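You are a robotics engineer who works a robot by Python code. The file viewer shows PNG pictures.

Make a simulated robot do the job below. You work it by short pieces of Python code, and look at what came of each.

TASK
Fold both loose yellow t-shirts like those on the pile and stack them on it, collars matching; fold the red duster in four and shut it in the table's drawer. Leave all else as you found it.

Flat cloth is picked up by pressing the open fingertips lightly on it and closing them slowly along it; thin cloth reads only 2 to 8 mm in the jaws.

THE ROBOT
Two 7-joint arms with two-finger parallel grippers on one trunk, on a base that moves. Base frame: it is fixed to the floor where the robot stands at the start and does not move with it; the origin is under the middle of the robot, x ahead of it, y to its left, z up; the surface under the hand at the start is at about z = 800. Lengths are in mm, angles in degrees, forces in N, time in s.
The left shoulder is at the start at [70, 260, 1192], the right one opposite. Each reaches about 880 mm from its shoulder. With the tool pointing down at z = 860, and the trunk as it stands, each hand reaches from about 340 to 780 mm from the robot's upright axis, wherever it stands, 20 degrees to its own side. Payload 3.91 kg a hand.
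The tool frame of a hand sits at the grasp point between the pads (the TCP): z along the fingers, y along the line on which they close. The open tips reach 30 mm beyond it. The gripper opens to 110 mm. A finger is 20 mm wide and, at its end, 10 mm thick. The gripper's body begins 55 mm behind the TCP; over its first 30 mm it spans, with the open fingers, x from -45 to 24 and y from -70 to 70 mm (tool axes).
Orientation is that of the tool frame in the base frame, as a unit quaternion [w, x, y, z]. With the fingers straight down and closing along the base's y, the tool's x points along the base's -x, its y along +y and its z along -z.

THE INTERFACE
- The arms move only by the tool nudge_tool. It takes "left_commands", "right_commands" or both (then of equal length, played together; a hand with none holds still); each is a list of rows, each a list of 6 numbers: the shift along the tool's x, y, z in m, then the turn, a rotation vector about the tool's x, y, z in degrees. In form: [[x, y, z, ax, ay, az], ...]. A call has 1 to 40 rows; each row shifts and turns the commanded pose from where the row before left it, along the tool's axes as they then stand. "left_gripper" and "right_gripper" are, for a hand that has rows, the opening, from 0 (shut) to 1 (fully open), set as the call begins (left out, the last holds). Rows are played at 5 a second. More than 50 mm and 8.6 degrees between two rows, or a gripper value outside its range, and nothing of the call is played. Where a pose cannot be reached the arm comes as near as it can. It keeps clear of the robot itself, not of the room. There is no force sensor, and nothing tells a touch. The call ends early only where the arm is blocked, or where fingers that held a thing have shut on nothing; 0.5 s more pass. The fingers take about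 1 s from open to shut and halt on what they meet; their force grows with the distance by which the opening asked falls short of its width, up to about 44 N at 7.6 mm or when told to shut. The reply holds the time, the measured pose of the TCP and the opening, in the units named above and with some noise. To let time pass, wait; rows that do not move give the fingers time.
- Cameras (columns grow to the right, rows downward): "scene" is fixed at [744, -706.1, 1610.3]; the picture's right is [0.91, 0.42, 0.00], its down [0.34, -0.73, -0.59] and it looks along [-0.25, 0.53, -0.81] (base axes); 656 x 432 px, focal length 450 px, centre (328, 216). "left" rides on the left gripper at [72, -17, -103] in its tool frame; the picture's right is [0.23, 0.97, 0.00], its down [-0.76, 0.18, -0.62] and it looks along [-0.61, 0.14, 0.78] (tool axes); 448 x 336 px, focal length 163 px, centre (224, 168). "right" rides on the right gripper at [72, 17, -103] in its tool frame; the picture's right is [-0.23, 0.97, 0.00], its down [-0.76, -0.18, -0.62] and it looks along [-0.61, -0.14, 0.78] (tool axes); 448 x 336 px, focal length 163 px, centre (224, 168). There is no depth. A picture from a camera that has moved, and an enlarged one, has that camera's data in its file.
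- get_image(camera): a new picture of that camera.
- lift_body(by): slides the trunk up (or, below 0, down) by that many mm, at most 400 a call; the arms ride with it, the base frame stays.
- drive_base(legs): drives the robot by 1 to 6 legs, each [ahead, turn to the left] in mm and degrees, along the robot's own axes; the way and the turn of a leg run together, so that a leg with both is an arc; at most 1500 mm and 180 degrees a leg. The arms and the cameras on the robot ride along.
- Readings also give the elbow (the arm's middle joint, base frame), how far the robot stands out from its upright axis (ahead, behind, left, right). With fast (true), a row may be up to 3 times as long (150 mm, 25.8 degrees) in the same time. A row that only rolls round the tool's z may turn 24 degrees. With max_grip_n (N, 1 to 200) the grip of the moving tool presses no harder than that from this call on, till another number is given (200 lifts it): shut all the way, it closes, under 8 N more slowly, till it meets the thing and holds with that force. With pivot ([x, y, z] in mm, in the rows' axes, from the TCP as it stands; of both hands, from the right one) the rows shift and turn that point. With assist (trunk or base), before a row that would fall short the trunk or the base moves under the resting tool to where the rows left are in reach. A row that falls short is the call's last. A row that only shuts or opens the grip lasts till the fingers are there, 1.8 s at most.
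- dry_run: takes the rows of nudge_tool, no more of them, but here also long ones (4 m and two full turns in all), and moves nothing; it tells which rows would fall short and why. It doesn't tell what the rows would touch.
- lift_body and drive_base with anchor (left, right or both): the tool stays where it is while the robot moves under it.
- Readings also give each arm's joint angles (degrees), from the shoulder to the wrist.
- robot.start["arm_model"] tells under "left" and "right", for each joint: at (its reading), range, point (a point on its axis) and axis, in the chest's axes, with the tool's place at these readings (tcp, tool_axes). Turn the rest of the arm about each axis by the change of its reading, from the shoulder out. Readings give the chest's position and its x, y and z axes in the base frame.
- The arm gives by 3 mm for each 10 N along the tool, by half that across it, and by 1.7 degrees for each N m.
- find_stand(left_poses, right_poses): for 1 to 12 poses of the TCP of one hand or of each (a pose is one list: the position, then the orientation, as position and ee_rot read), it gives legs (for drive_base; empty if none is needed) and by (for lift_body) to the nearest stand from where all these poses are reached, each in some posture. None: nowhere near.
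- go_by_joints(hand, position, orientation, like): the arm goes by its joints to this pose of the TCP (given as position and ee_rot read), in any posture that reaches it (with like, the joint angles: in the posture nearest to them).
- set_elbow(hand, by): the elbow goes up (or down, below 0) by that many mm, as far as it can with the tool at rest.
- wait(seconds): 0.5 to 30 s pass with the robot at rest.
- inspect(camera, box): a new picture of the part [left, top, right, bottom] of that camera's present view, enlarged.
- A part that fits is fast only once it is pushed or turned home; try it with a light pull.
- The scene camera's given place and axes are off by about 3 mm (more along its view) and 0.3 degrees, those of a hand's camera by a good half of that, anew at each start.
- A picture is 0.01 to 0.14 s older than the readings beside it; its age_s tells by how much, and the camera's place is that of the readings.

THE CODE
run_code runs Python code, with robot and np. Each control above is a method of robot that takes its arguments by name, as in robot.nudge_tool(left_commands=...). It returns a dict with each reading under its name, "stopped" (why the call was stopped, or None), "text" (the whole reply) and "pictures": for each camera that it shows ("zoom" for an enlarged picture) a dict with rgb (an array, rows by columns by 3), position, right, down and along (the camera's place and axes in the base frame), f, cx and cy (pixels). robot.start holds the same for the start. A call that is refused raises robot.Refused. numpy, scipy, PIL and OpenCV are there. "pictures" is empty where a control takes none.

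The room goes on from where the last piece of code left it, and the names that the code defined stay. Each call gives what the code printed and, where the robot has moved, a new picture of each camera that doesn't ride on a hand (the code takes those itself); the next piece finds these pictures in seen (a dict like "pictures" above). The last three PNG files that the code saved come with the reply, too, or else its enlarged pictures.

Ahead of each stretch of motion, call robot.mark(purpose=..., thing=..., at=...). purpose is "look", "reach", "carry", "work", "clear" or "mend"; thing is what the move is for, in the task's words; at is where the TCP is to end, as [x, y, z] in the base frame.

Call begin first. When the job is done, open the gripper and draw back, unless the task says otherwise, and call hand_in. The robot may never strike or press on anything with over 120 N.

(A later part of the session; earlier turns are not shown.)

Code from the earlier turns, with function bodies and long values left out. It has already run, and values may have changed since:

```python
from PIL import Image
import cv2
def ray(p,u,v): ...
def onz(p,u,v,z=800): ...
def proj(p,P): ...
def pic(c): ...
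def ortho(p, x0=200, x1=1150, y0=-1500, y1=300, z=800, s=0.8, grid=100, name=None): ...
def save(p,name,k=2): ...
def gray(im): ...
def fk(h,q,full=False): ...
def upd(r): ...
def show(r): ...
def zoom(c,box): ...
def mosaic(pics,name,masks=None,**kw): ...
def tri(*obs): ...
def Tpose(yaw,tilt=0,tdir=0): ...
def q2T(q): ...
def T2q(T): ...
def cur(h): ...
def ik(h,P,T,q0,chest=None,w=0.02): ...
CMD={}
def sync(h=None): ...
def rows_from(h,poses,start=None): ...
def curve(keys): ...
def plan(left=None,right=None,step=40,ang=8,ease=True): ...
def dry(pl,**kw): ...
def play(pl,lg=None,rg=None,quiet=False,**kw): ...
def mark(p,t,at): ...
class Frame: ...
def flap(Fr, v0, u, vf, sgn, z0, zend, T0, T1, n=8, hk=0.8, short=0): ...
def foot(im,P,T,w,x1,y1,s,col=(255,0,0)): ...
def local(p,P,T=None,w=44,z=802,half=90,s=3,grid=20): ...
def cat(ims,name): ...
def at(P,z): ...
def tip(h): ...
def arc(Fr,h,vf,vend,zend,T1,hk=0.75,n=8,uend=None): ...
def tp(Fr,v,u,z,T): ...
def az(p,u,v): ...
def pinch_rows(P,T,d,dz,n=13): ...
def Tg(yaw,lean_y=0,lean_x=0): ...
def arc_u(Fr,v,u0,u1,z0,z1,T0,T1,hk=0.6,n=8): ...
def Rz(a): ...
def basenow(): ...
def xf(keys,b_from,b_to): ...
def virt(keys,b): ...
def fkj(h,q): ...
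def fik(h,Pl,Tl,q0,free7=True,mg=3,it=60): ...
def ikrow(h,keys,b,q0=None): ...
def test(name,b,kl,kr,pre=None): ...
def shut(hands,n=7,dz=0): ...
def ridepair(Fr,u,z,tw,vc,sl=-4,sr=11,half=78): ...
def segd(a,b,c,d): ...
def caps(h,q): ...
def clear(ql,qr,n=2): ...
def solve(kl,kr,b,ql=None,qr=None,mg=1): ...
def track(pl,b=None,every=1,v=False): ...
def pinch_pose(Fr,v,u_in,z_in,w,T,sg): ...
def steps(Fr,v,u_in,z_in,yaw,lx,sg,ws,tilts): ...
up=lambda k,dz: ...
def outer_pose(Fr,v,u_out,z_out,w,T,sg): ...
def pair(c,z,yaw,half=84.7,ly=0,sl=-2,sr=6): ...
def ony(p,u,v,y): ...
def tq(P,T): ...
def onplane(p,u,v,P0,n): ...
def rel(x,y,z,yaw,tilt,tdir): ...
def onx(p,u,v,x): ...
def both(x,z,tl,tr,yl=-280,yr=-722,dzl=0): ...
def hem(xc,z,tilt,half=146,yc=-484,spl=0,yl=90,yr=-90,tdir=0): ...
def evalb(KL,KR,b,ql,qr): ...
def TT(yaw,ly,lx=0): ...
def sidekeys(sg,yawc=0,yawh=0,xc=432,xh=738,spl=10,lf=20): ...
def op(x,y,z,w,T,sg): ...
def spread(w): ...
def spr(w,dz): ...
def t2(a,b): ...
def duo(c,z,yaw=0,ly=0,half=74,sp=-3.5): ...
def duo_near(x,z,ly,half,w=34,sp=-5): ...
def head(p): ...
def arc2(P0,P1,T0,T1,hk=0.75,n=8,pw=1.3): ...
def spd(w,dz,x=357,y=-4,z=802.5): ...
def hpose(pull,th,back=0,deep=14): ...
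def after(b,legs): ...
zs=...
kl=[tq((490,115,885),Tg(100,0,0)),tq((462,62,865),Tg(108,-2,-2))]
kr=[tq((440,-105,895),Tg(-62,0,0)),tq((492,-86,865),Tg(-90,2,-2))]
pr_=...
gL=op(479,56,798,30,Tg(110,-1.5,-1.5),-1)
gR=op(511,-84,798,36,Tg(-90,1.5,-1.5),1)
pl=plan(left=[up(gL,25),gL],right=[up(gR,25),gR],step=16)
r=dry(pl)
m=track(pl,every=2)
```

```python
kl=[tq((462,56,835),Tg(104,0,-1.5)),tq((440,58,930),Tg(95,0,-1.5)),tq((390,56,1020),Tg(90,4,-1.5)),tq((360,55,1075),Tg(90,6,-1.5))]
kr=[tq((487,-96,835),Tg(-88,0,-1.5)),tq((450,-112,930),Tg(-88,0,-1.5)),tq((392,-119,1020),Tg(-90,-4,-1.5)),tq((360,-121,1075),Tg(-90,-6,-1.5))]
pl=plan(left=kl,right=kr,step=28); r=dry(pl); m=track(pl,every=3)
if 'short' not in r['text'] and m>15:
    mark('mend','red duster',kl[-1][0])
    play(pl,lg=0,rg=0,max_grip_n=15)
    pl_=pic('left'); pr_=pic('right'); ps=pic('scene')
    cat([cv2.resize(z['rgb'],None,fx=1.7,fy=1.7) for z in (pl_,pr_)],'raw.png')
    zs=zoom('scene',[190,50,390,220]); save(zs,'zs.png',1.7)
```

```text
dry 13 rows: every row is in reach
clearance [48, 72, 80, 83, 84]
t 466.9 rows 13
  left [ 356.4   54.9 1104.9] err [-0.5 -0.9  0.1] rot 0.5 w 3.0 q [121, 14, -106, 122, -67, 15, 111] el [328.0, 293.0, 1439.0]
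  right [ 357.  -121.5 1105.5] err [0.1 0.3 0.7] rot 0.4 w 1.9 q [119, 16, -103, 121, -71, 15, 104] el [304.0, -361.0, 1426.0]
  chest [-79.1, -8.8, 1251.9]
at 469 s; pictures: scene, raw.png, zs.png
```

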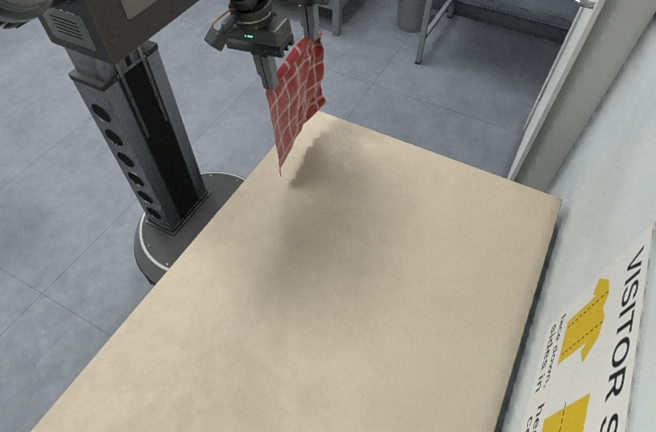

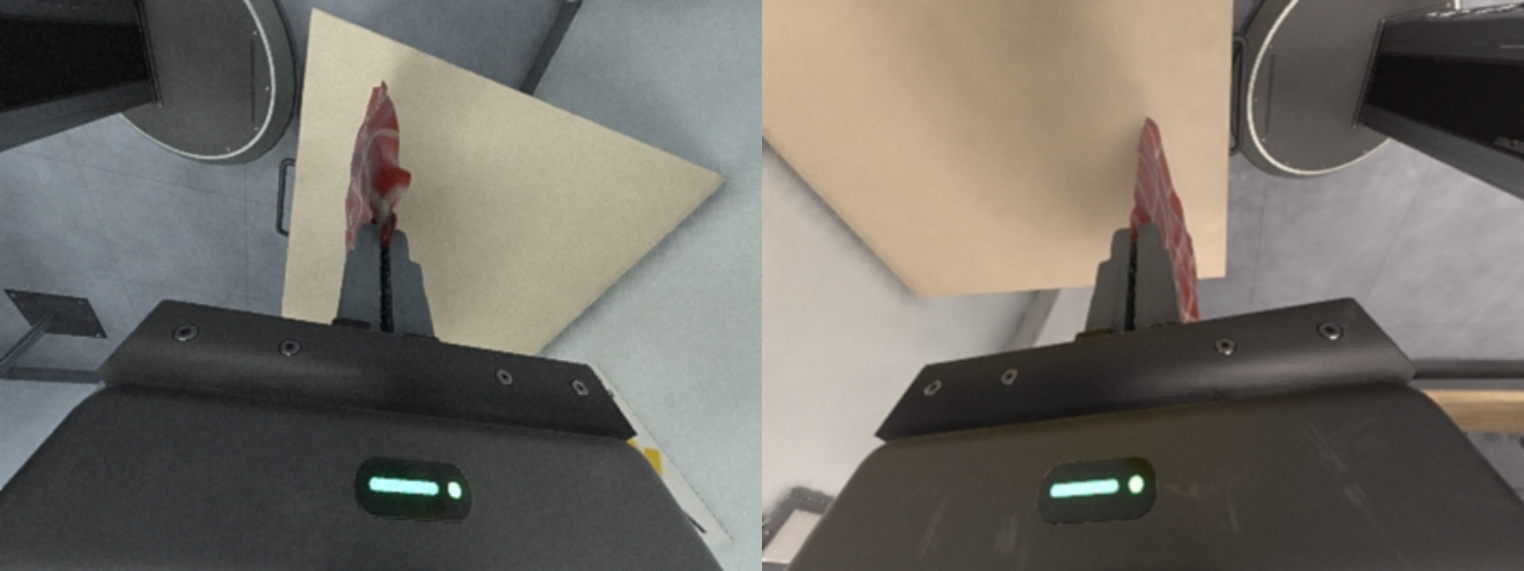

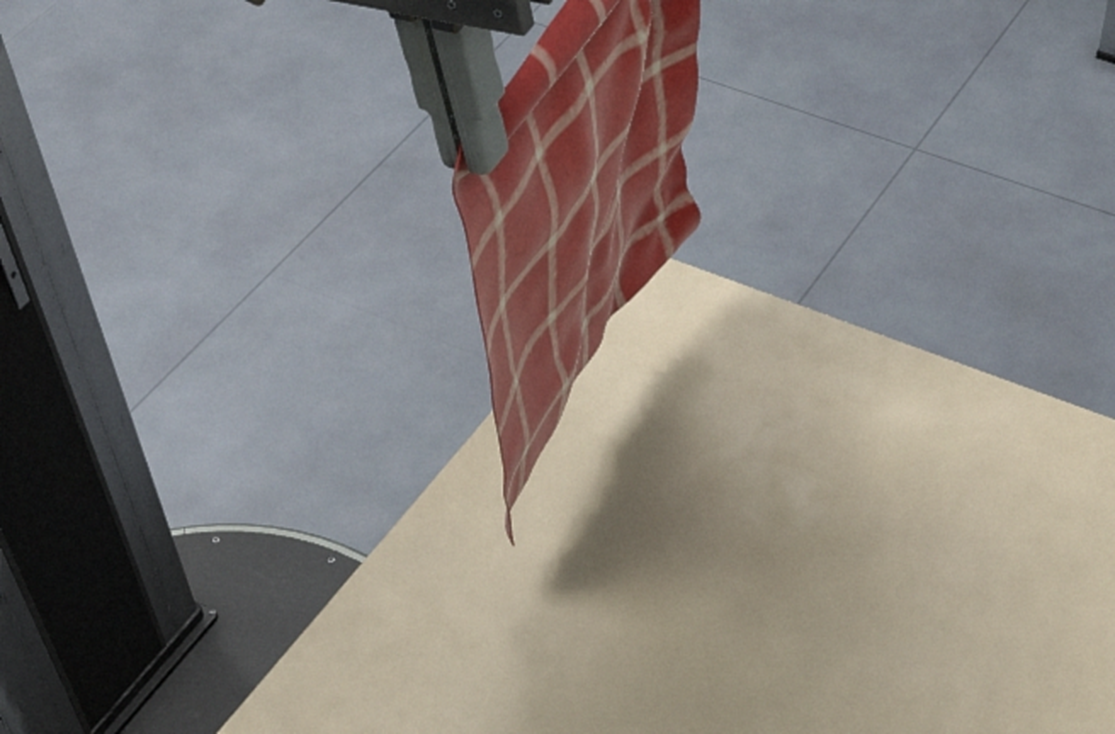

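```python
def dd(x,z,ly,yl=28,yr=-148): return tq((x,yl,z),Tg(90,ly,-1.5)),tq((x,yr,z),Tg(-90,-ly,-1.5))
K=[dd(290,1072,0,42,-134),dd(250,1030,-8,31,-145),dd(255,965,-12),dd(335,890,-12),dd(445,838,-10),dd(556,815,-5)]
pl=plan(left=[k[0] for k in K],right=[k[1] for k in K],step=26); r=dry(pl); m=track(pl,every=3)
if 'short' not in r['text'] and m>15:
    mark('mend','red duster',K[-1][0][0])
    play(pl)
    pl_=pic('left'); pr_=pic('right'); ps=pic('scene')
    cat([cv2.resize(z['rgb'],None,fx=1.7,fy=1.7) for z in (pl_,pr_)],'raw.png')
    mosaic([ps,pl_,pr_],'m.png',x0=250,x1=620,y0=-220,y1=160,z=802,s=1.4,grid=50)
```

```text
dry 22 rows: every row is in reach
clearance [84, 84, 84, 84, 84, 79, 63, 35]
t 474.8 rows 22
  left [557.3  27.4 845.6] err [-1.3 -1.4  0.7] rot 0.5 w 3.0 q [84, -14, -139, 30, -57, 41, 59] el [355.0, 125.0, 1188.0]
  right [ 558.1 -147.8  845.7] err [-0.5  1.   0.8] rot 0.5 w 1.9 q [84, -8, -135, 32, -60, 37, 48] el [349.0, -214.0, 1190.0]
  chest [-79.9, -8.9, 1251.9]
at 475 s; pictures: scene, raw.png, m.png
```

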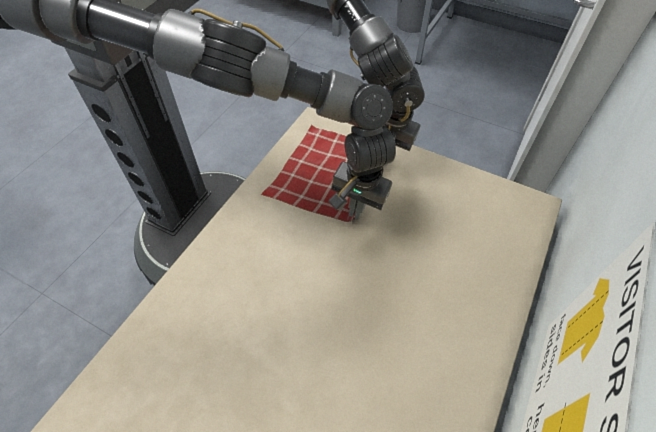

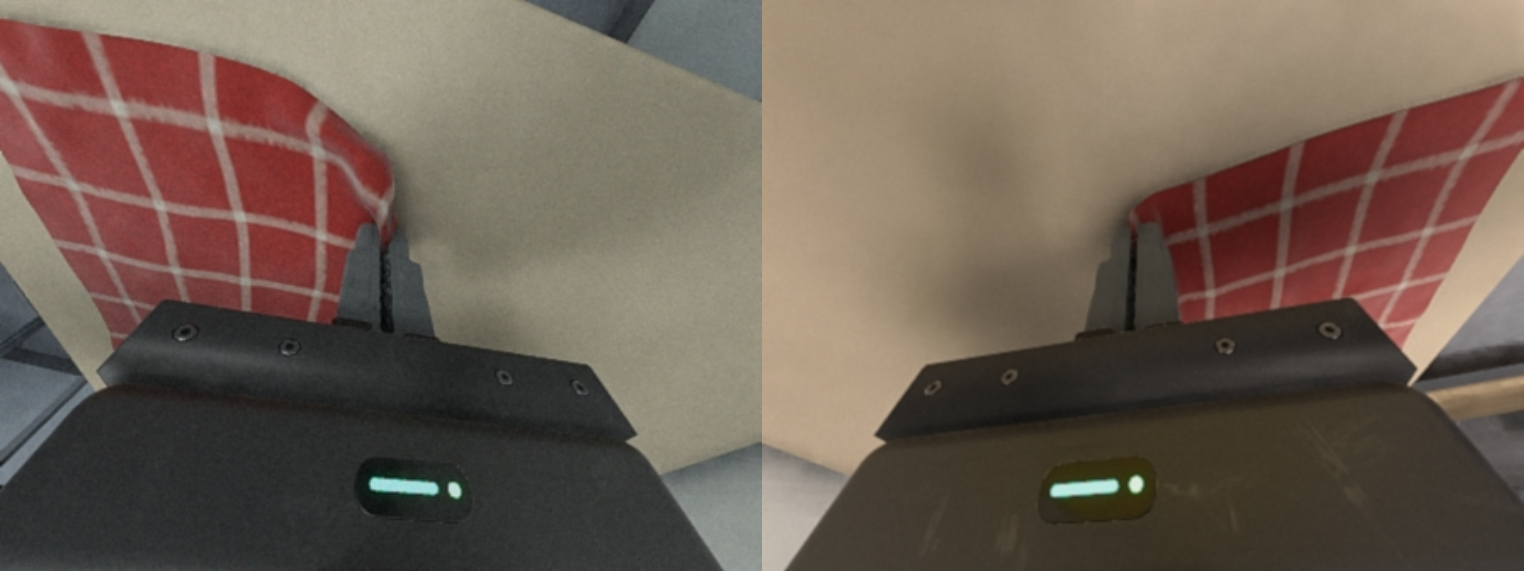

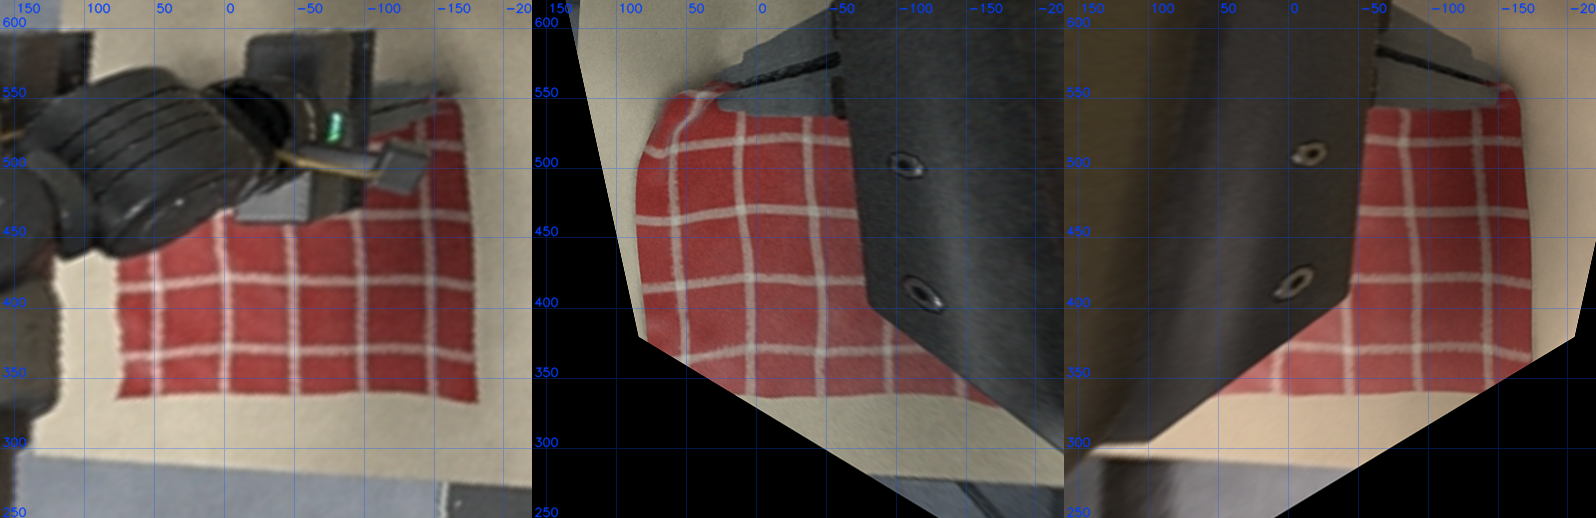

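```python
kl=arc2(tip('left'),(373,21,809),CMD['left'][1],Tg(90,20,-1),hk=0.72)
kr=arc2(tip('right'),(373,-156,809),CMD['right'][1],Tg(-90,-20,-1),hk=0.72)
pl=plan(left=kl,right=kr,step=22); r=dry(pl); m=track(pl,every=3)
if 'short' not in r['text'] and m>15:
    mark('work','red duster (first fold)',kl[-1][0])
    play(pl)
    play({h:[CMD[h]] for h in CMD},lg=40,rg=40,max_grip_n=200,quiet=True)
    ps=pic('scene'); pl_=pic('left'); pr_=pic('right')
    zl=zoom('left',[110,50,330,215]); zr=zoom('right',[120,50,340,215]); zs=zoom('scene',[240,100,380,220])
    cat([cv2.resize(z['rgb'],None,fx=1.8,fy=1.8) for z in (zl,zr)],'raw.png'); save(zs,'zs.png',1.6)
    mosaic([ps,pl_,pr_],'m.png',x0=280,x1=520,y0=-220,y1=130,z=802,s=1.5,grid=50)
```

```text
dry 13 rows: every row is in reach
clearance [42, 81, 83, 79, 65]
t 477.7 rows 13
  left [361.7  19.5 839.2] err [-1. -2.  2.] rot 0.3 w 3.0 q [85, 0, -120, 108, -69, -33, 112] el [375.0, 207.0, 1202.0]
  right [ 363.  -156.   838.9] err [0.3 0.5 1.7] rot 0.6 w 1.9 q [84, 16, -119, 116, -65, -39, 95] el [342.0, -366.0, 1196.0]
  chest [-79.9, -9.2, 1253.1]
at 479 s; pictures: scene, raw.png, zs.png, m.png
```

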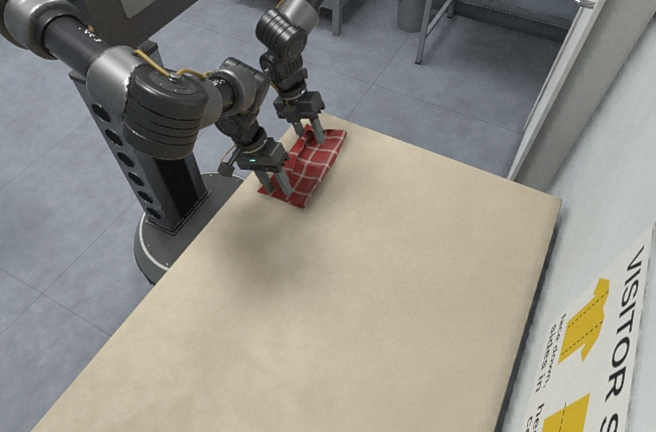

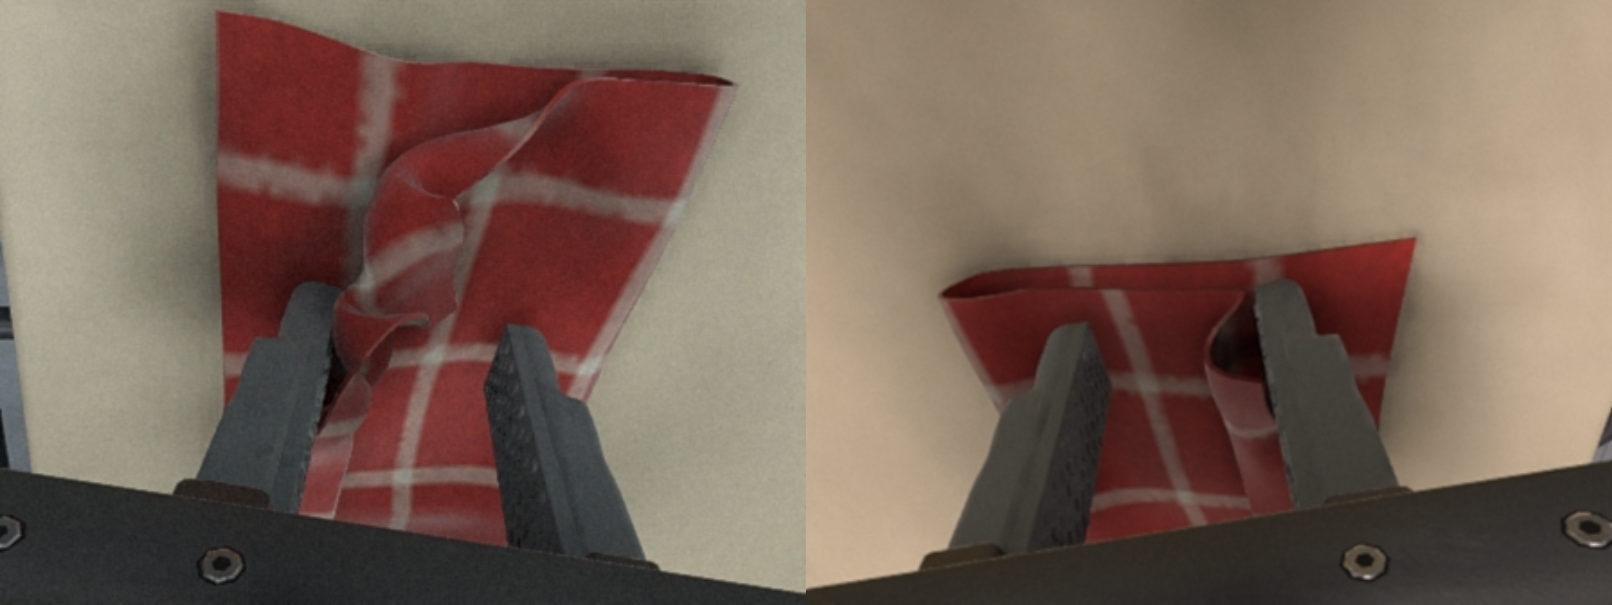

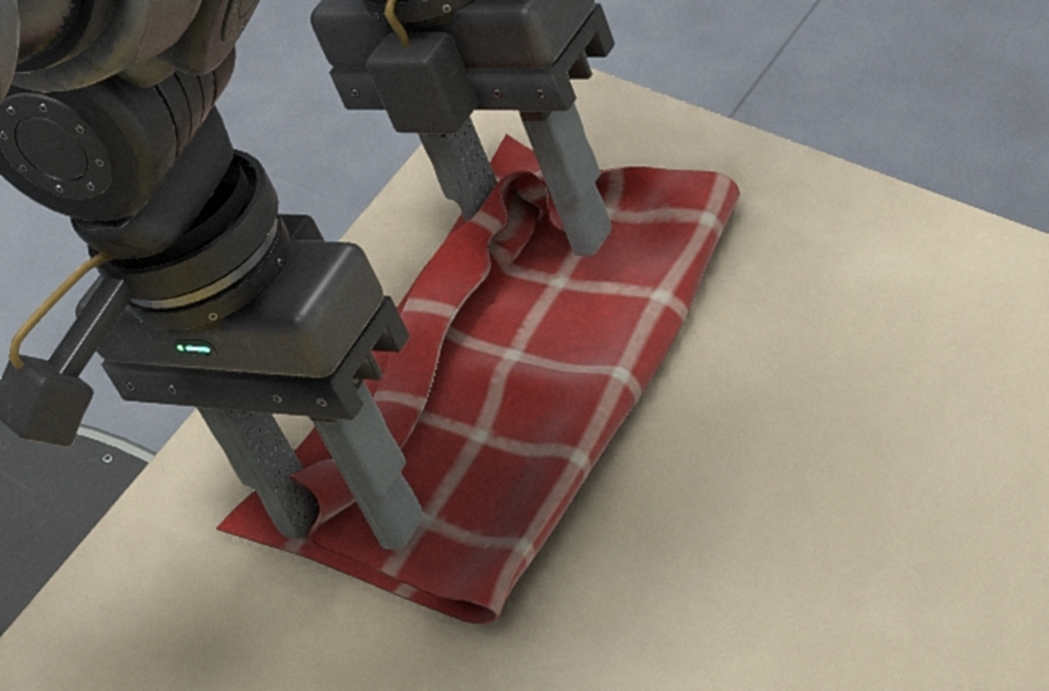

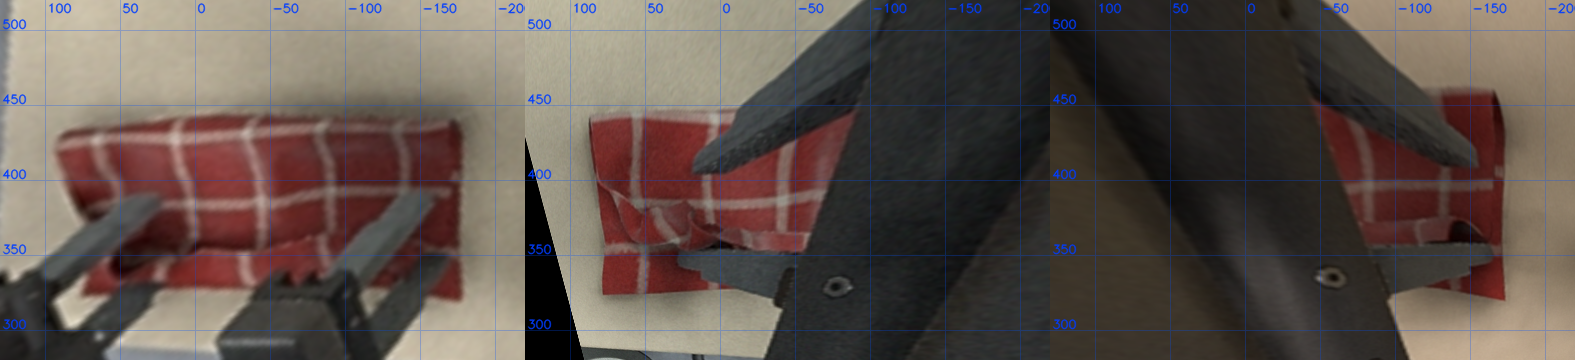

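```python
def sL(w,dz): return op(421,10,800.5,w,Tg(60,-np.degrees(np.arcsin(dz/(w+10))),0),-1)
def sR(w,dz): return op(415,-147,800.5,w,Tg(-90,np.degrees(np.arcsin(dz/(w+10))),0),1)
kl=[tq((380,20,838),Tg(85,14,-1)),up(sL(14,2),32),sL(14,2)]
kr=[tq((378,-155,838),Tg(-90,-14,-1)),up(sR(14,2),32),sR(14,2)]
pl=plan(left=kl,right=kr,step=18); r=dry(pl); m=track(pl,every=2)
if 'short' not in r['text'] and m>15:
    mark('work','red duster (smooth the edge)',sL(108,2)[0])
    play({h:pl[h][:2] for h in pl},quiet=True)
    play({h:pl[h][2:] for h in pl},lg=14,rg=14)
    zl0=zoom('left',[110,50,330,215]); zr0=zoom('right',[120,50,340,215])
    cat([cv2.resize(z['rgb'],None,fx=1.5,fy=1.5) for z in (zl0,zr0)],'raw0.png')
    WS=((38,2),(60,2),(82,2),(102,2),(108,2))
    play({'left':[sL(*a) for a in WS],'right':[sR(*a) for a in WS]},lg=108,rg=108,max_grip_n=200)
    ps=pic('scene'); pl_=pic('left'); pr_=pic('right'); zs=zoom('scene',[240,100,380,220])
    cat([cv2.resize(z['rgb'],None,fx=1.7,fy=1.7) for z in (pl_,pr_)],'raw.png'); save(zs,'zs.png',1.6)
```

```text
dry 9 rows: every row is in reach
clearance [66, 79, 61, 43, 43]
t 482.0 rows 7
  left [416.1  11.8 833.2] err [-1.  -0.4  1.4] rot 0.4 w 14.0 q [87, -1, -120, 80, -63, 5, 55] el [376.0, 197.0, 1215.0]
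  right [ 410.7 -147.6  833.6] err [ 0.2 -0.6  1.8] rot 0.3 w 14.0 q [85, 12, -115, 88, -65, 0, 73] el [349.0, -340.0, 1206.0]
  chest [-81.1, -8.9, 1252.2]
t 483.2 rows 5
  left [374.3  35.5 832.8] err [-0.4 -1.2  1.2] rot 0.4 w 108.3 q [87, 5, -120, 97, -60, -6, 64] el [379.0, 236.0, 1218.0]
  right [ 362.7 -147.3  832.9] err [ 1.2 -0.3  1.3] rot 0.6 w 108.5 q [84, 15, -115, 102, -65, -11, 84] el [345.0, -357.0, 1201.0]
  chest [-80.0, -8.9, 1251.5]
at 483 s; pictures: scene, raw0.png, raw.png, zs.png
```

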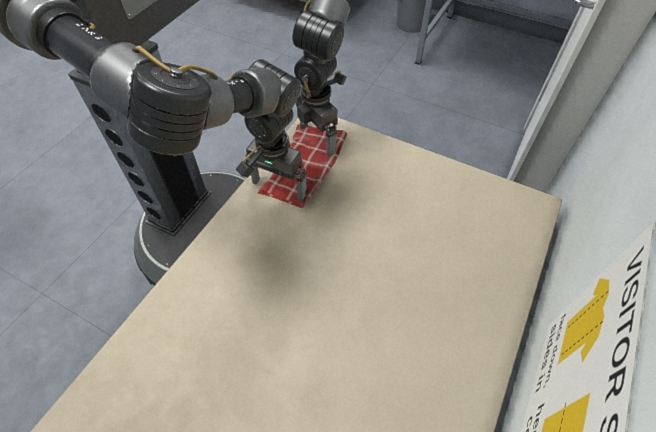

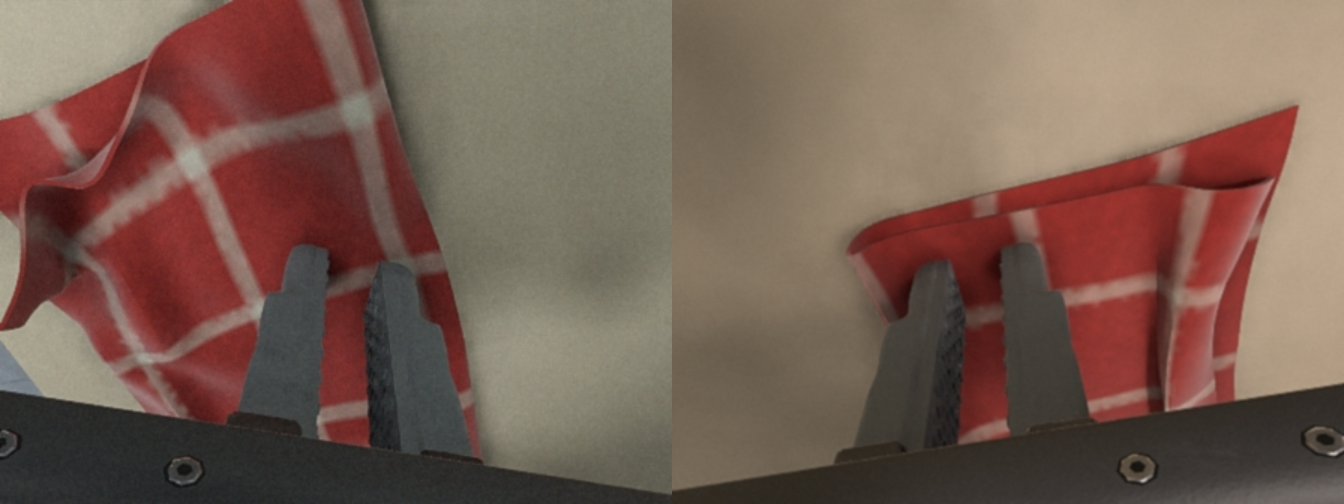

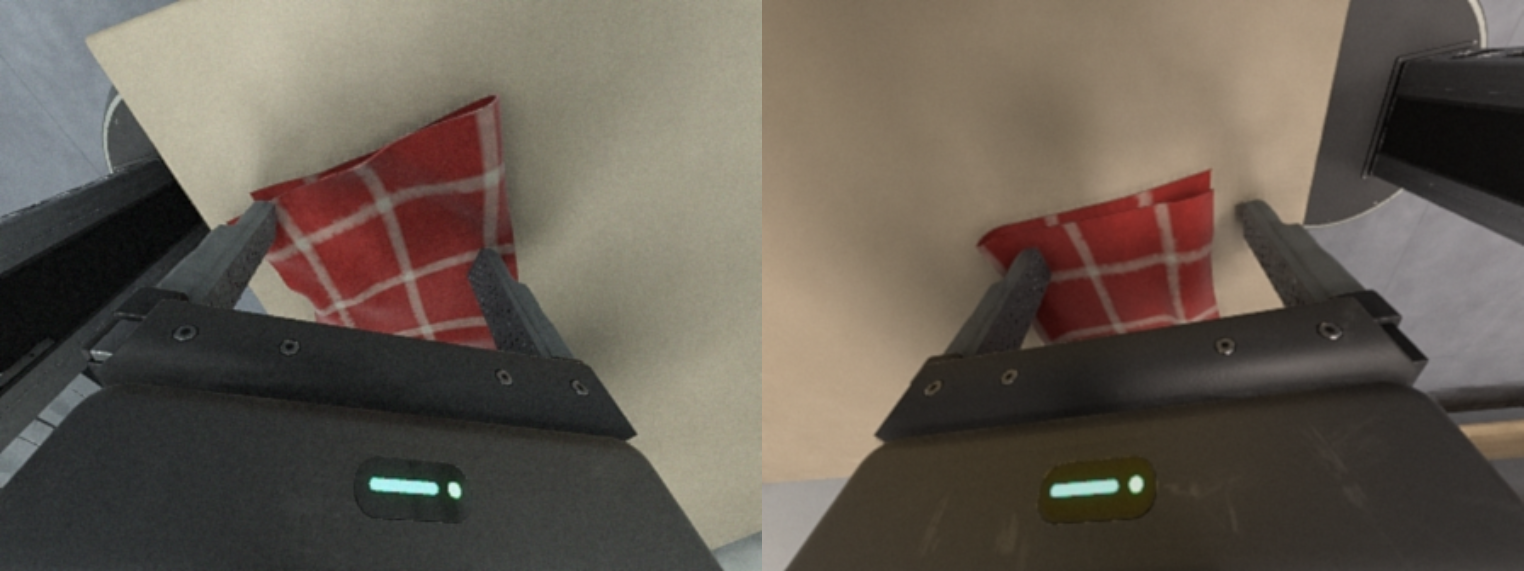

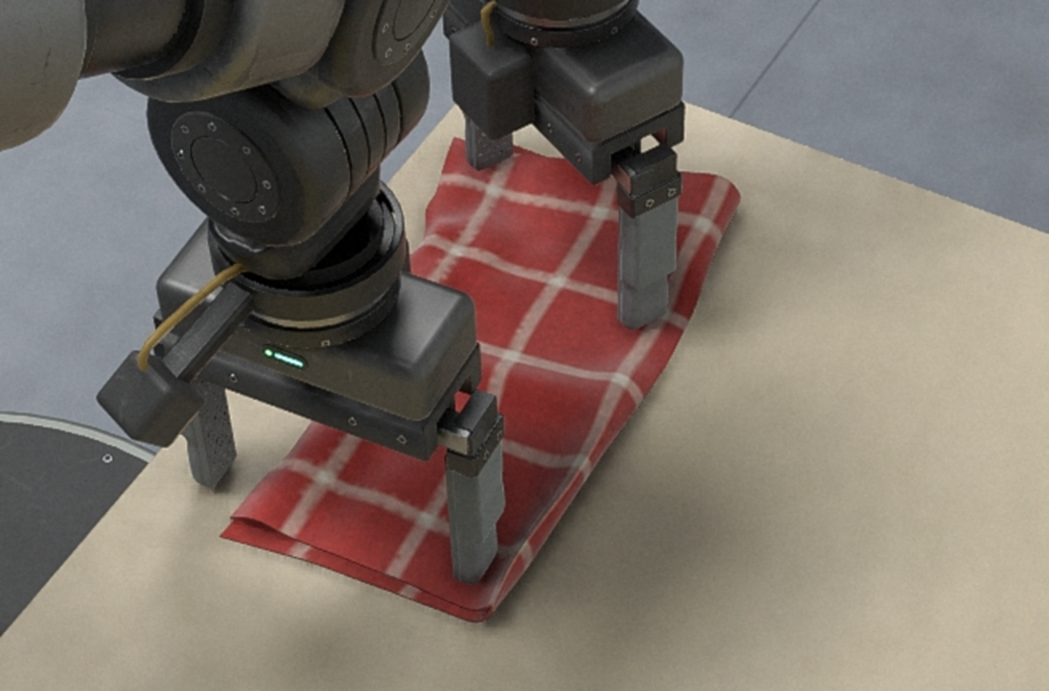

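```python
kl=[up(CMD['left'],22),tq((380,55,855),Tg(32,0,0)),tq((383,66,850),Tg(0,2,0))]
kr=[up(CMD['right'],22),tq((368,-230,875),Tg(-55,0,0)),tq((380,-330,890),Tg(-10,0,0))]
pl=plan(left=kl,right=kr,step=26,ang=8.4); r=dry(pl); m=track(pl,every=2)
if 'short' not in r['text'] and m>15:
    mark('reach','red duster',kl[-1][0])
    play({h:pl[h][:2] for h in pl},quiet=True)
    play({h:pl[h][2:] for h in pl},lg=40,rg=14)
    ps=pic('scene'); pl_=pic('left'); pr_=pic('right')
    mosaic([ps,pl_,pr_],'m.png',x0=280,x1=500,y0=-210,y1=120,z=802,s=1.7,grid=50)
    gL=op(383,86,798,40,Tg(0,2.5,0),1)
    cat([local(pl_,gL[0],gL[1],40,z=802,half=80,s=4)],'loc.png')
```

```text
dry 12 rows: every row is in reach
clearance [72, 78, 118, 153, 188, 229]
t 486.6 rows 10
  left [382.   66.9 879.9] err [-1.  -0.1 -0.1] rot 0.3 w 39.7 q [96, 9, -125, 106, -54, -3, 6] el [379.0, 269.0, 1279.0]
  right [ 380.9 -330.6  919.9] err [ 0.9 -0.6 -0.1] rot 0.2 w 13.8 q [101, 40, -124, 111, -62, -1, -14] el [273.0, -508.0, 1297.0]
  chest [-79.7, -8.8, 1253.6]
at 487 s; pictures: scene, m.png, loc.png
```

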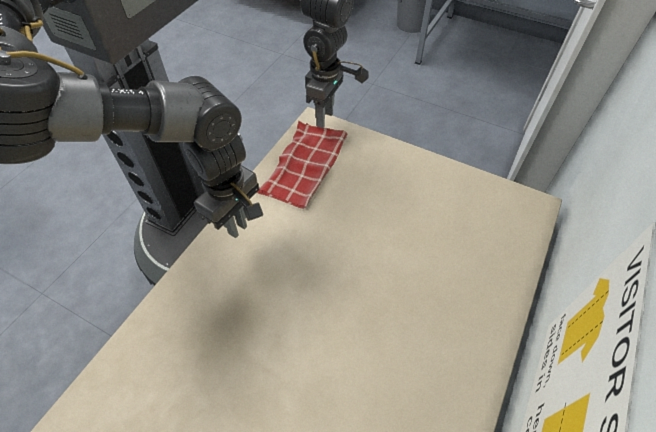

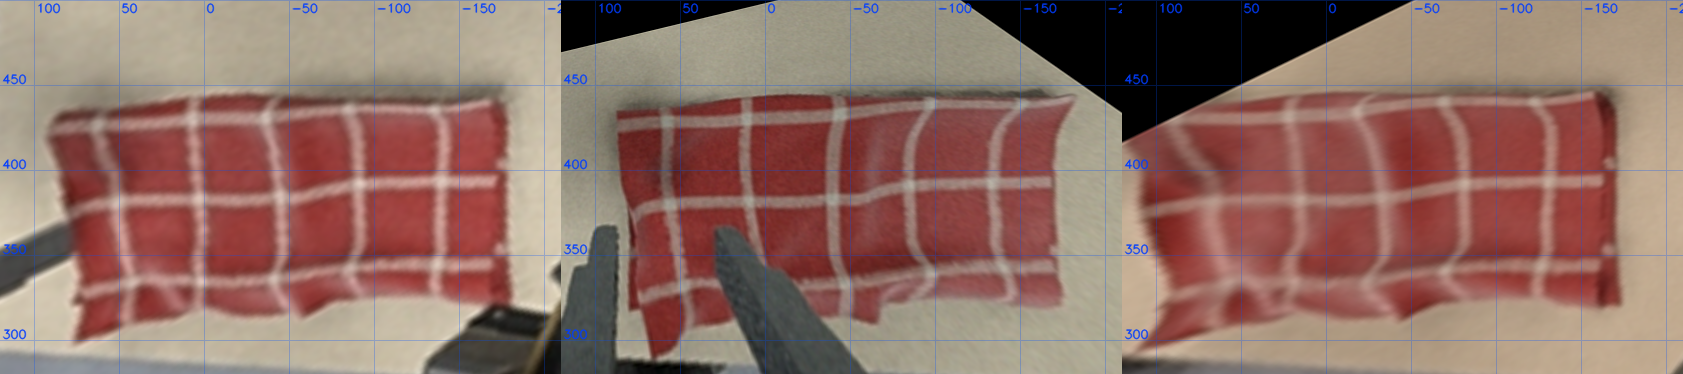

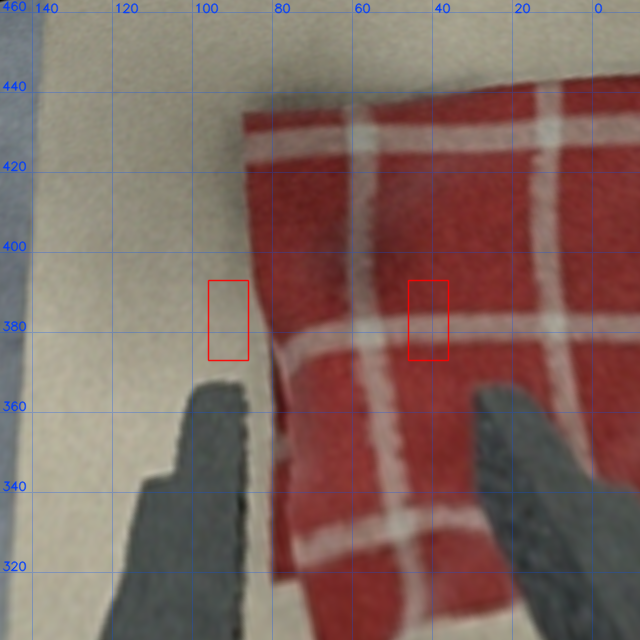

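```python
gL=op(374,85,798,40,Tg(3,2.5,0),1)
pl=plan(left=[up(gL,18),gL],step=18); play(pl,quiet=True)
mark('work','red duster (second fold)',[384,-118,842])
shut(['left'],7)
ps=pic('scene'); pl_=pic('left'); pr_=pic('right')
mosaic([ps,pl_,pr_],'m.png',x0=280,x1=500,y0=-210,y1=120,z=802,s=1.7,grid=50)
zl=zoom('left',[130,60,400,220]); save(zl,'zl.png',2); print(tip('left'))
```

```text
t 490.5 rows 1
  left [373.9  64.9 831.9] err [-1.1 -1.5  2.6] rot 0.1 w 8.1 q [89, 10, -124, 102, -54, -8, 5] el [379.0, 272.0, 1228.0]
  chest [-80.3, -9.1, 1253.5]
[375.04572288  65.04641879 799.30858162]
at 491 s; pictures: scene, m.png, zl.png
```

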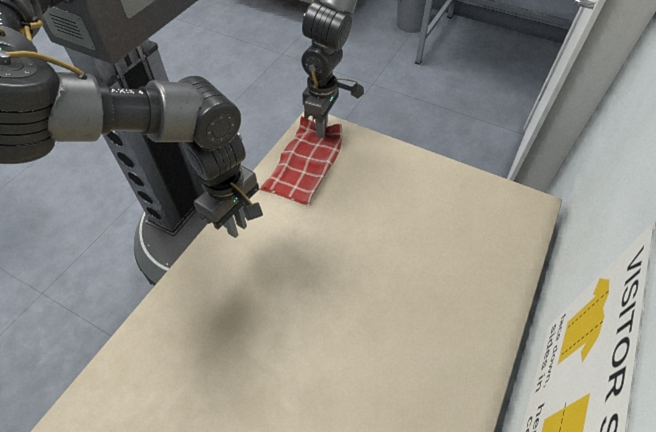

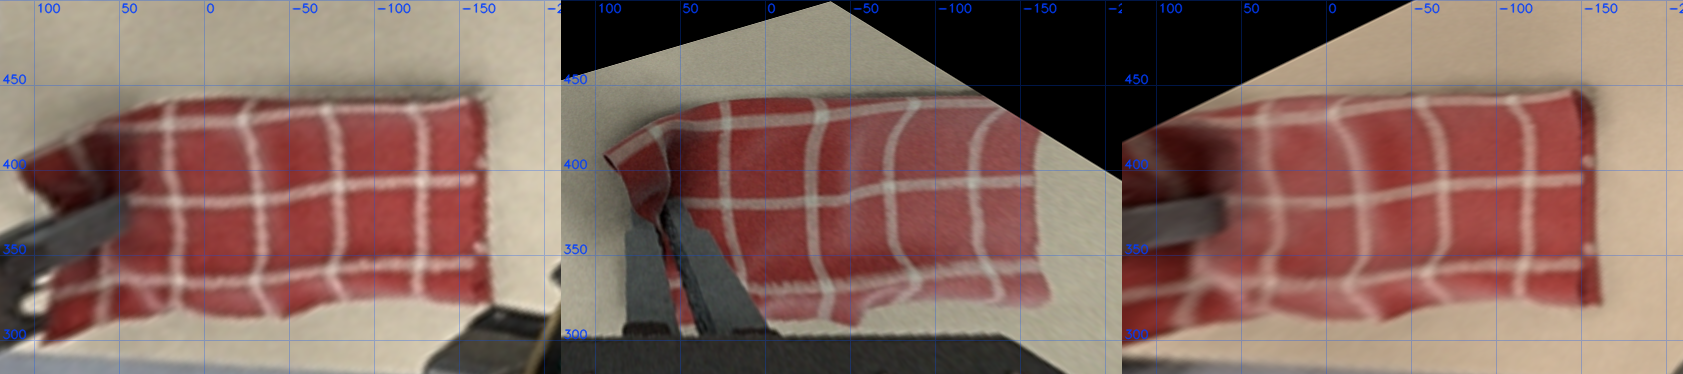

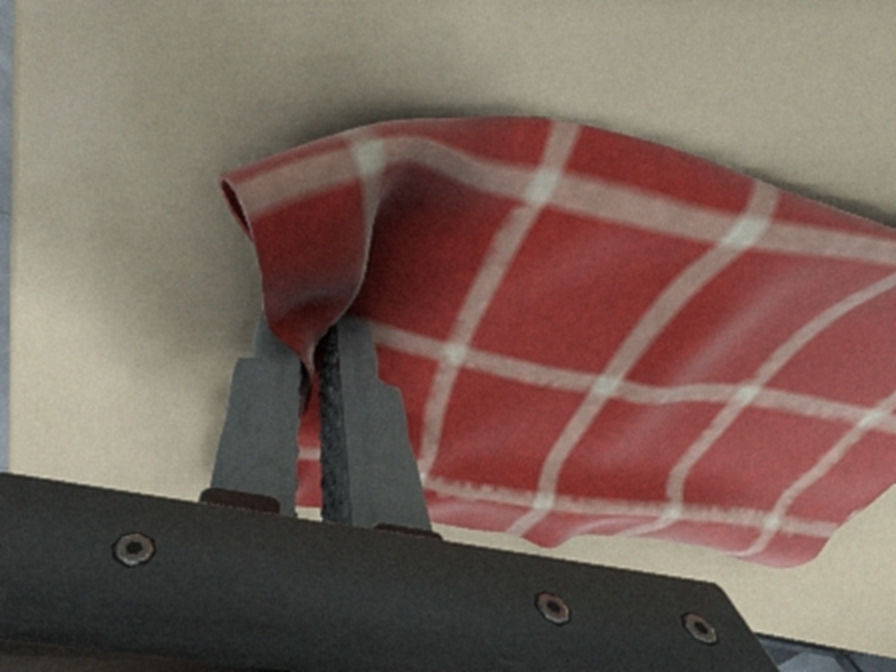

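```python
print(tip('left'),tip('right'),basenow())
```

```text
[375.04572288  65.04641879 799.30858162] [ 380. -330.  890.] [ -80.3          -9.1        1253.5          -2.46441697]
at 491 s; pictures: none, as the robot has not moved
```

```python
s=pic('scene'); save(s,'s.png',1.5)
z=zoom('scene',[380,40,560,160])
ortho(z,x0=240,x1=520,y0=-260,y1=170,z=803,s=2.4,grid=50,name='o.png')
l=pic('left'); r_=pic('right')
Image.fromarray(np.hstack([l['rgb'],r_['rgb']])).resize((1792,672),Image.LANCZOS).save('h.png')
print(proj(s,np.array([380,-30,800.])))
```

```text
[308.84947577 157.82519247]
at 491 s; pictures: s.png, o.png, h.png
```

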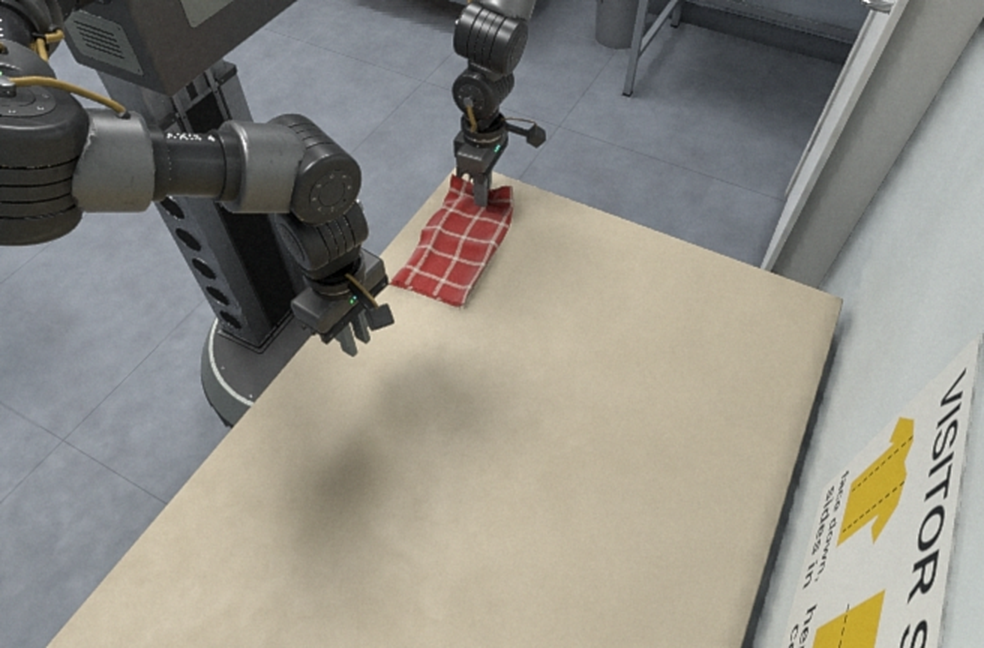

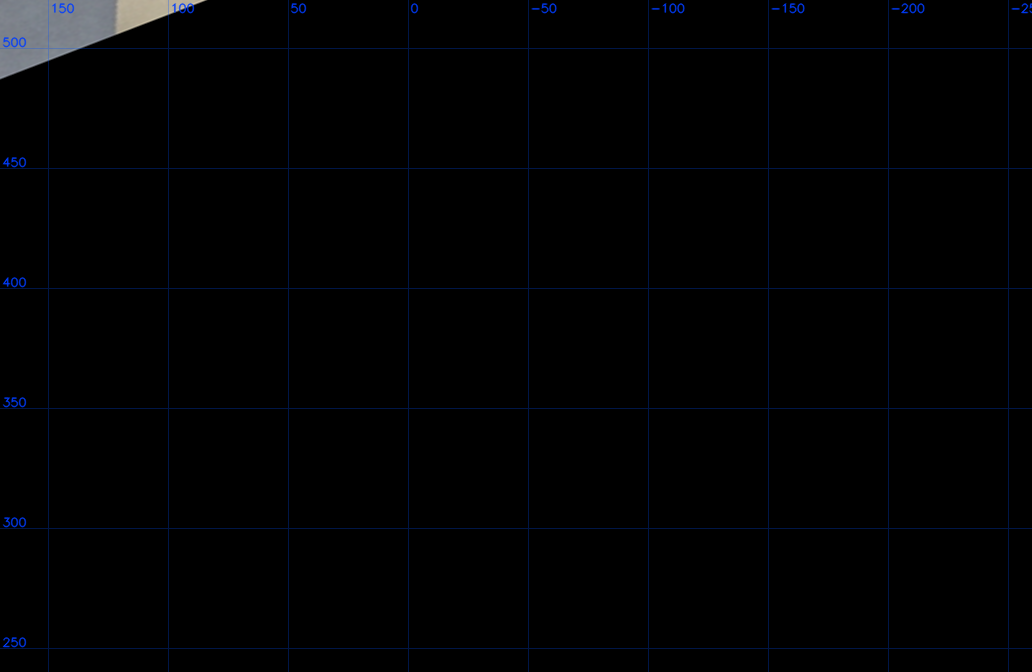

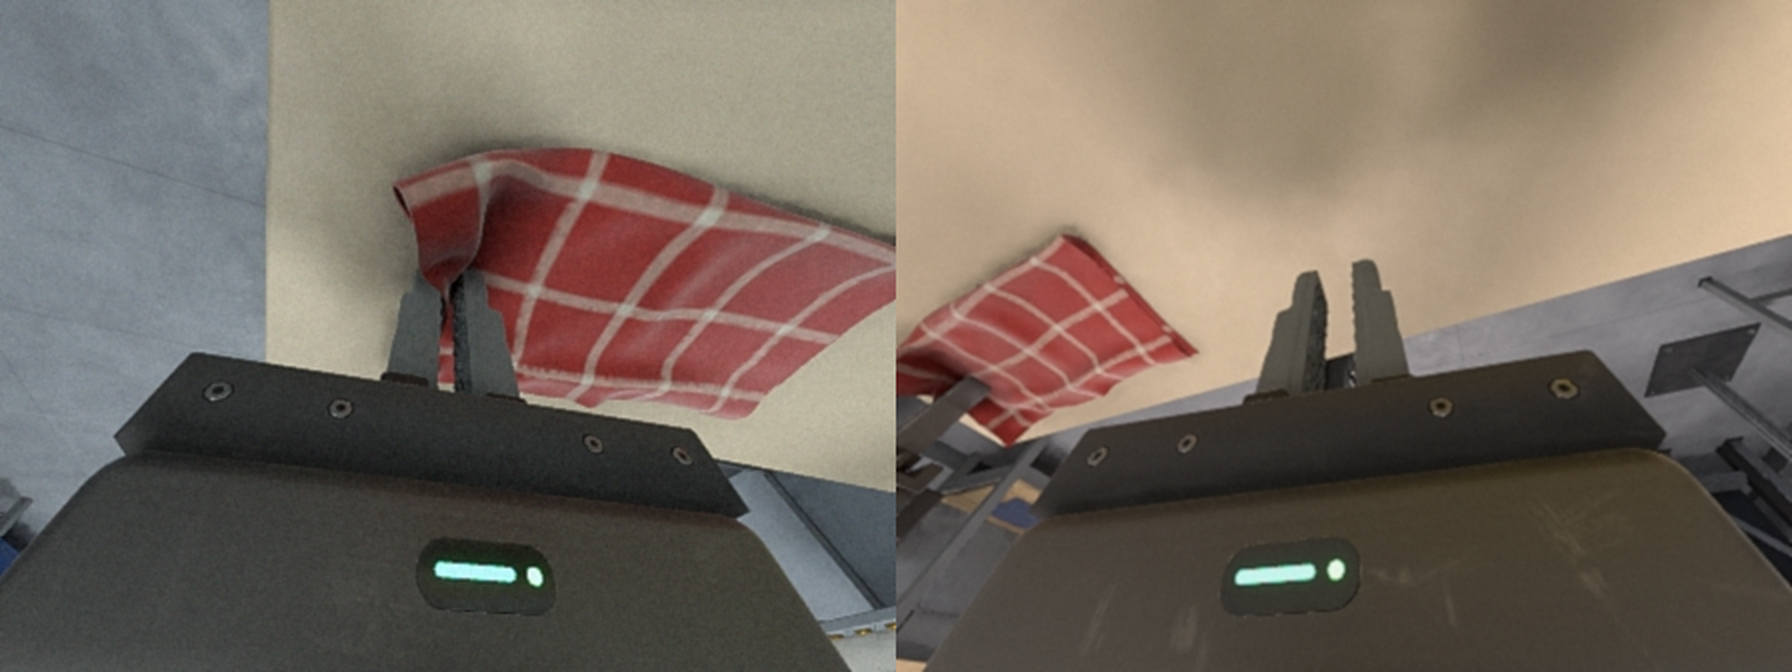

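```python
DB=[245,100,365,215]
z=zoom('scene',DB); save(z,'s.png',1.5)
ortho(z,x0=240,x1=520,y0=-260,y1=170,z=803,s=2.4,grid=50,name='o.png')
for ly in (5,12,18):
    keys=arc2(at(tip('left'),802),(384,-122,812),CMD['left'][1],Tg(0,ly,0),hk=0.8)
    pl=plan(left=keys,step=30); r=dry(pl); track(pl)
```

```text
dry 10 rows: every row is in reach
clearance [245, 227, 204, 179, 151, 123, 97, 79, 73, 76]
dry 10 rows: every row is in reach
clearance [245, 229, 208, 183, 157, 130, 105, 88, 82, 86]
dry 10 rows: every row is in reach
clearance [246, 231, 211, 188, 162, 136, 112, 96, 91, 95]
at 491 s; pictures: scene, s.png, o.png
```

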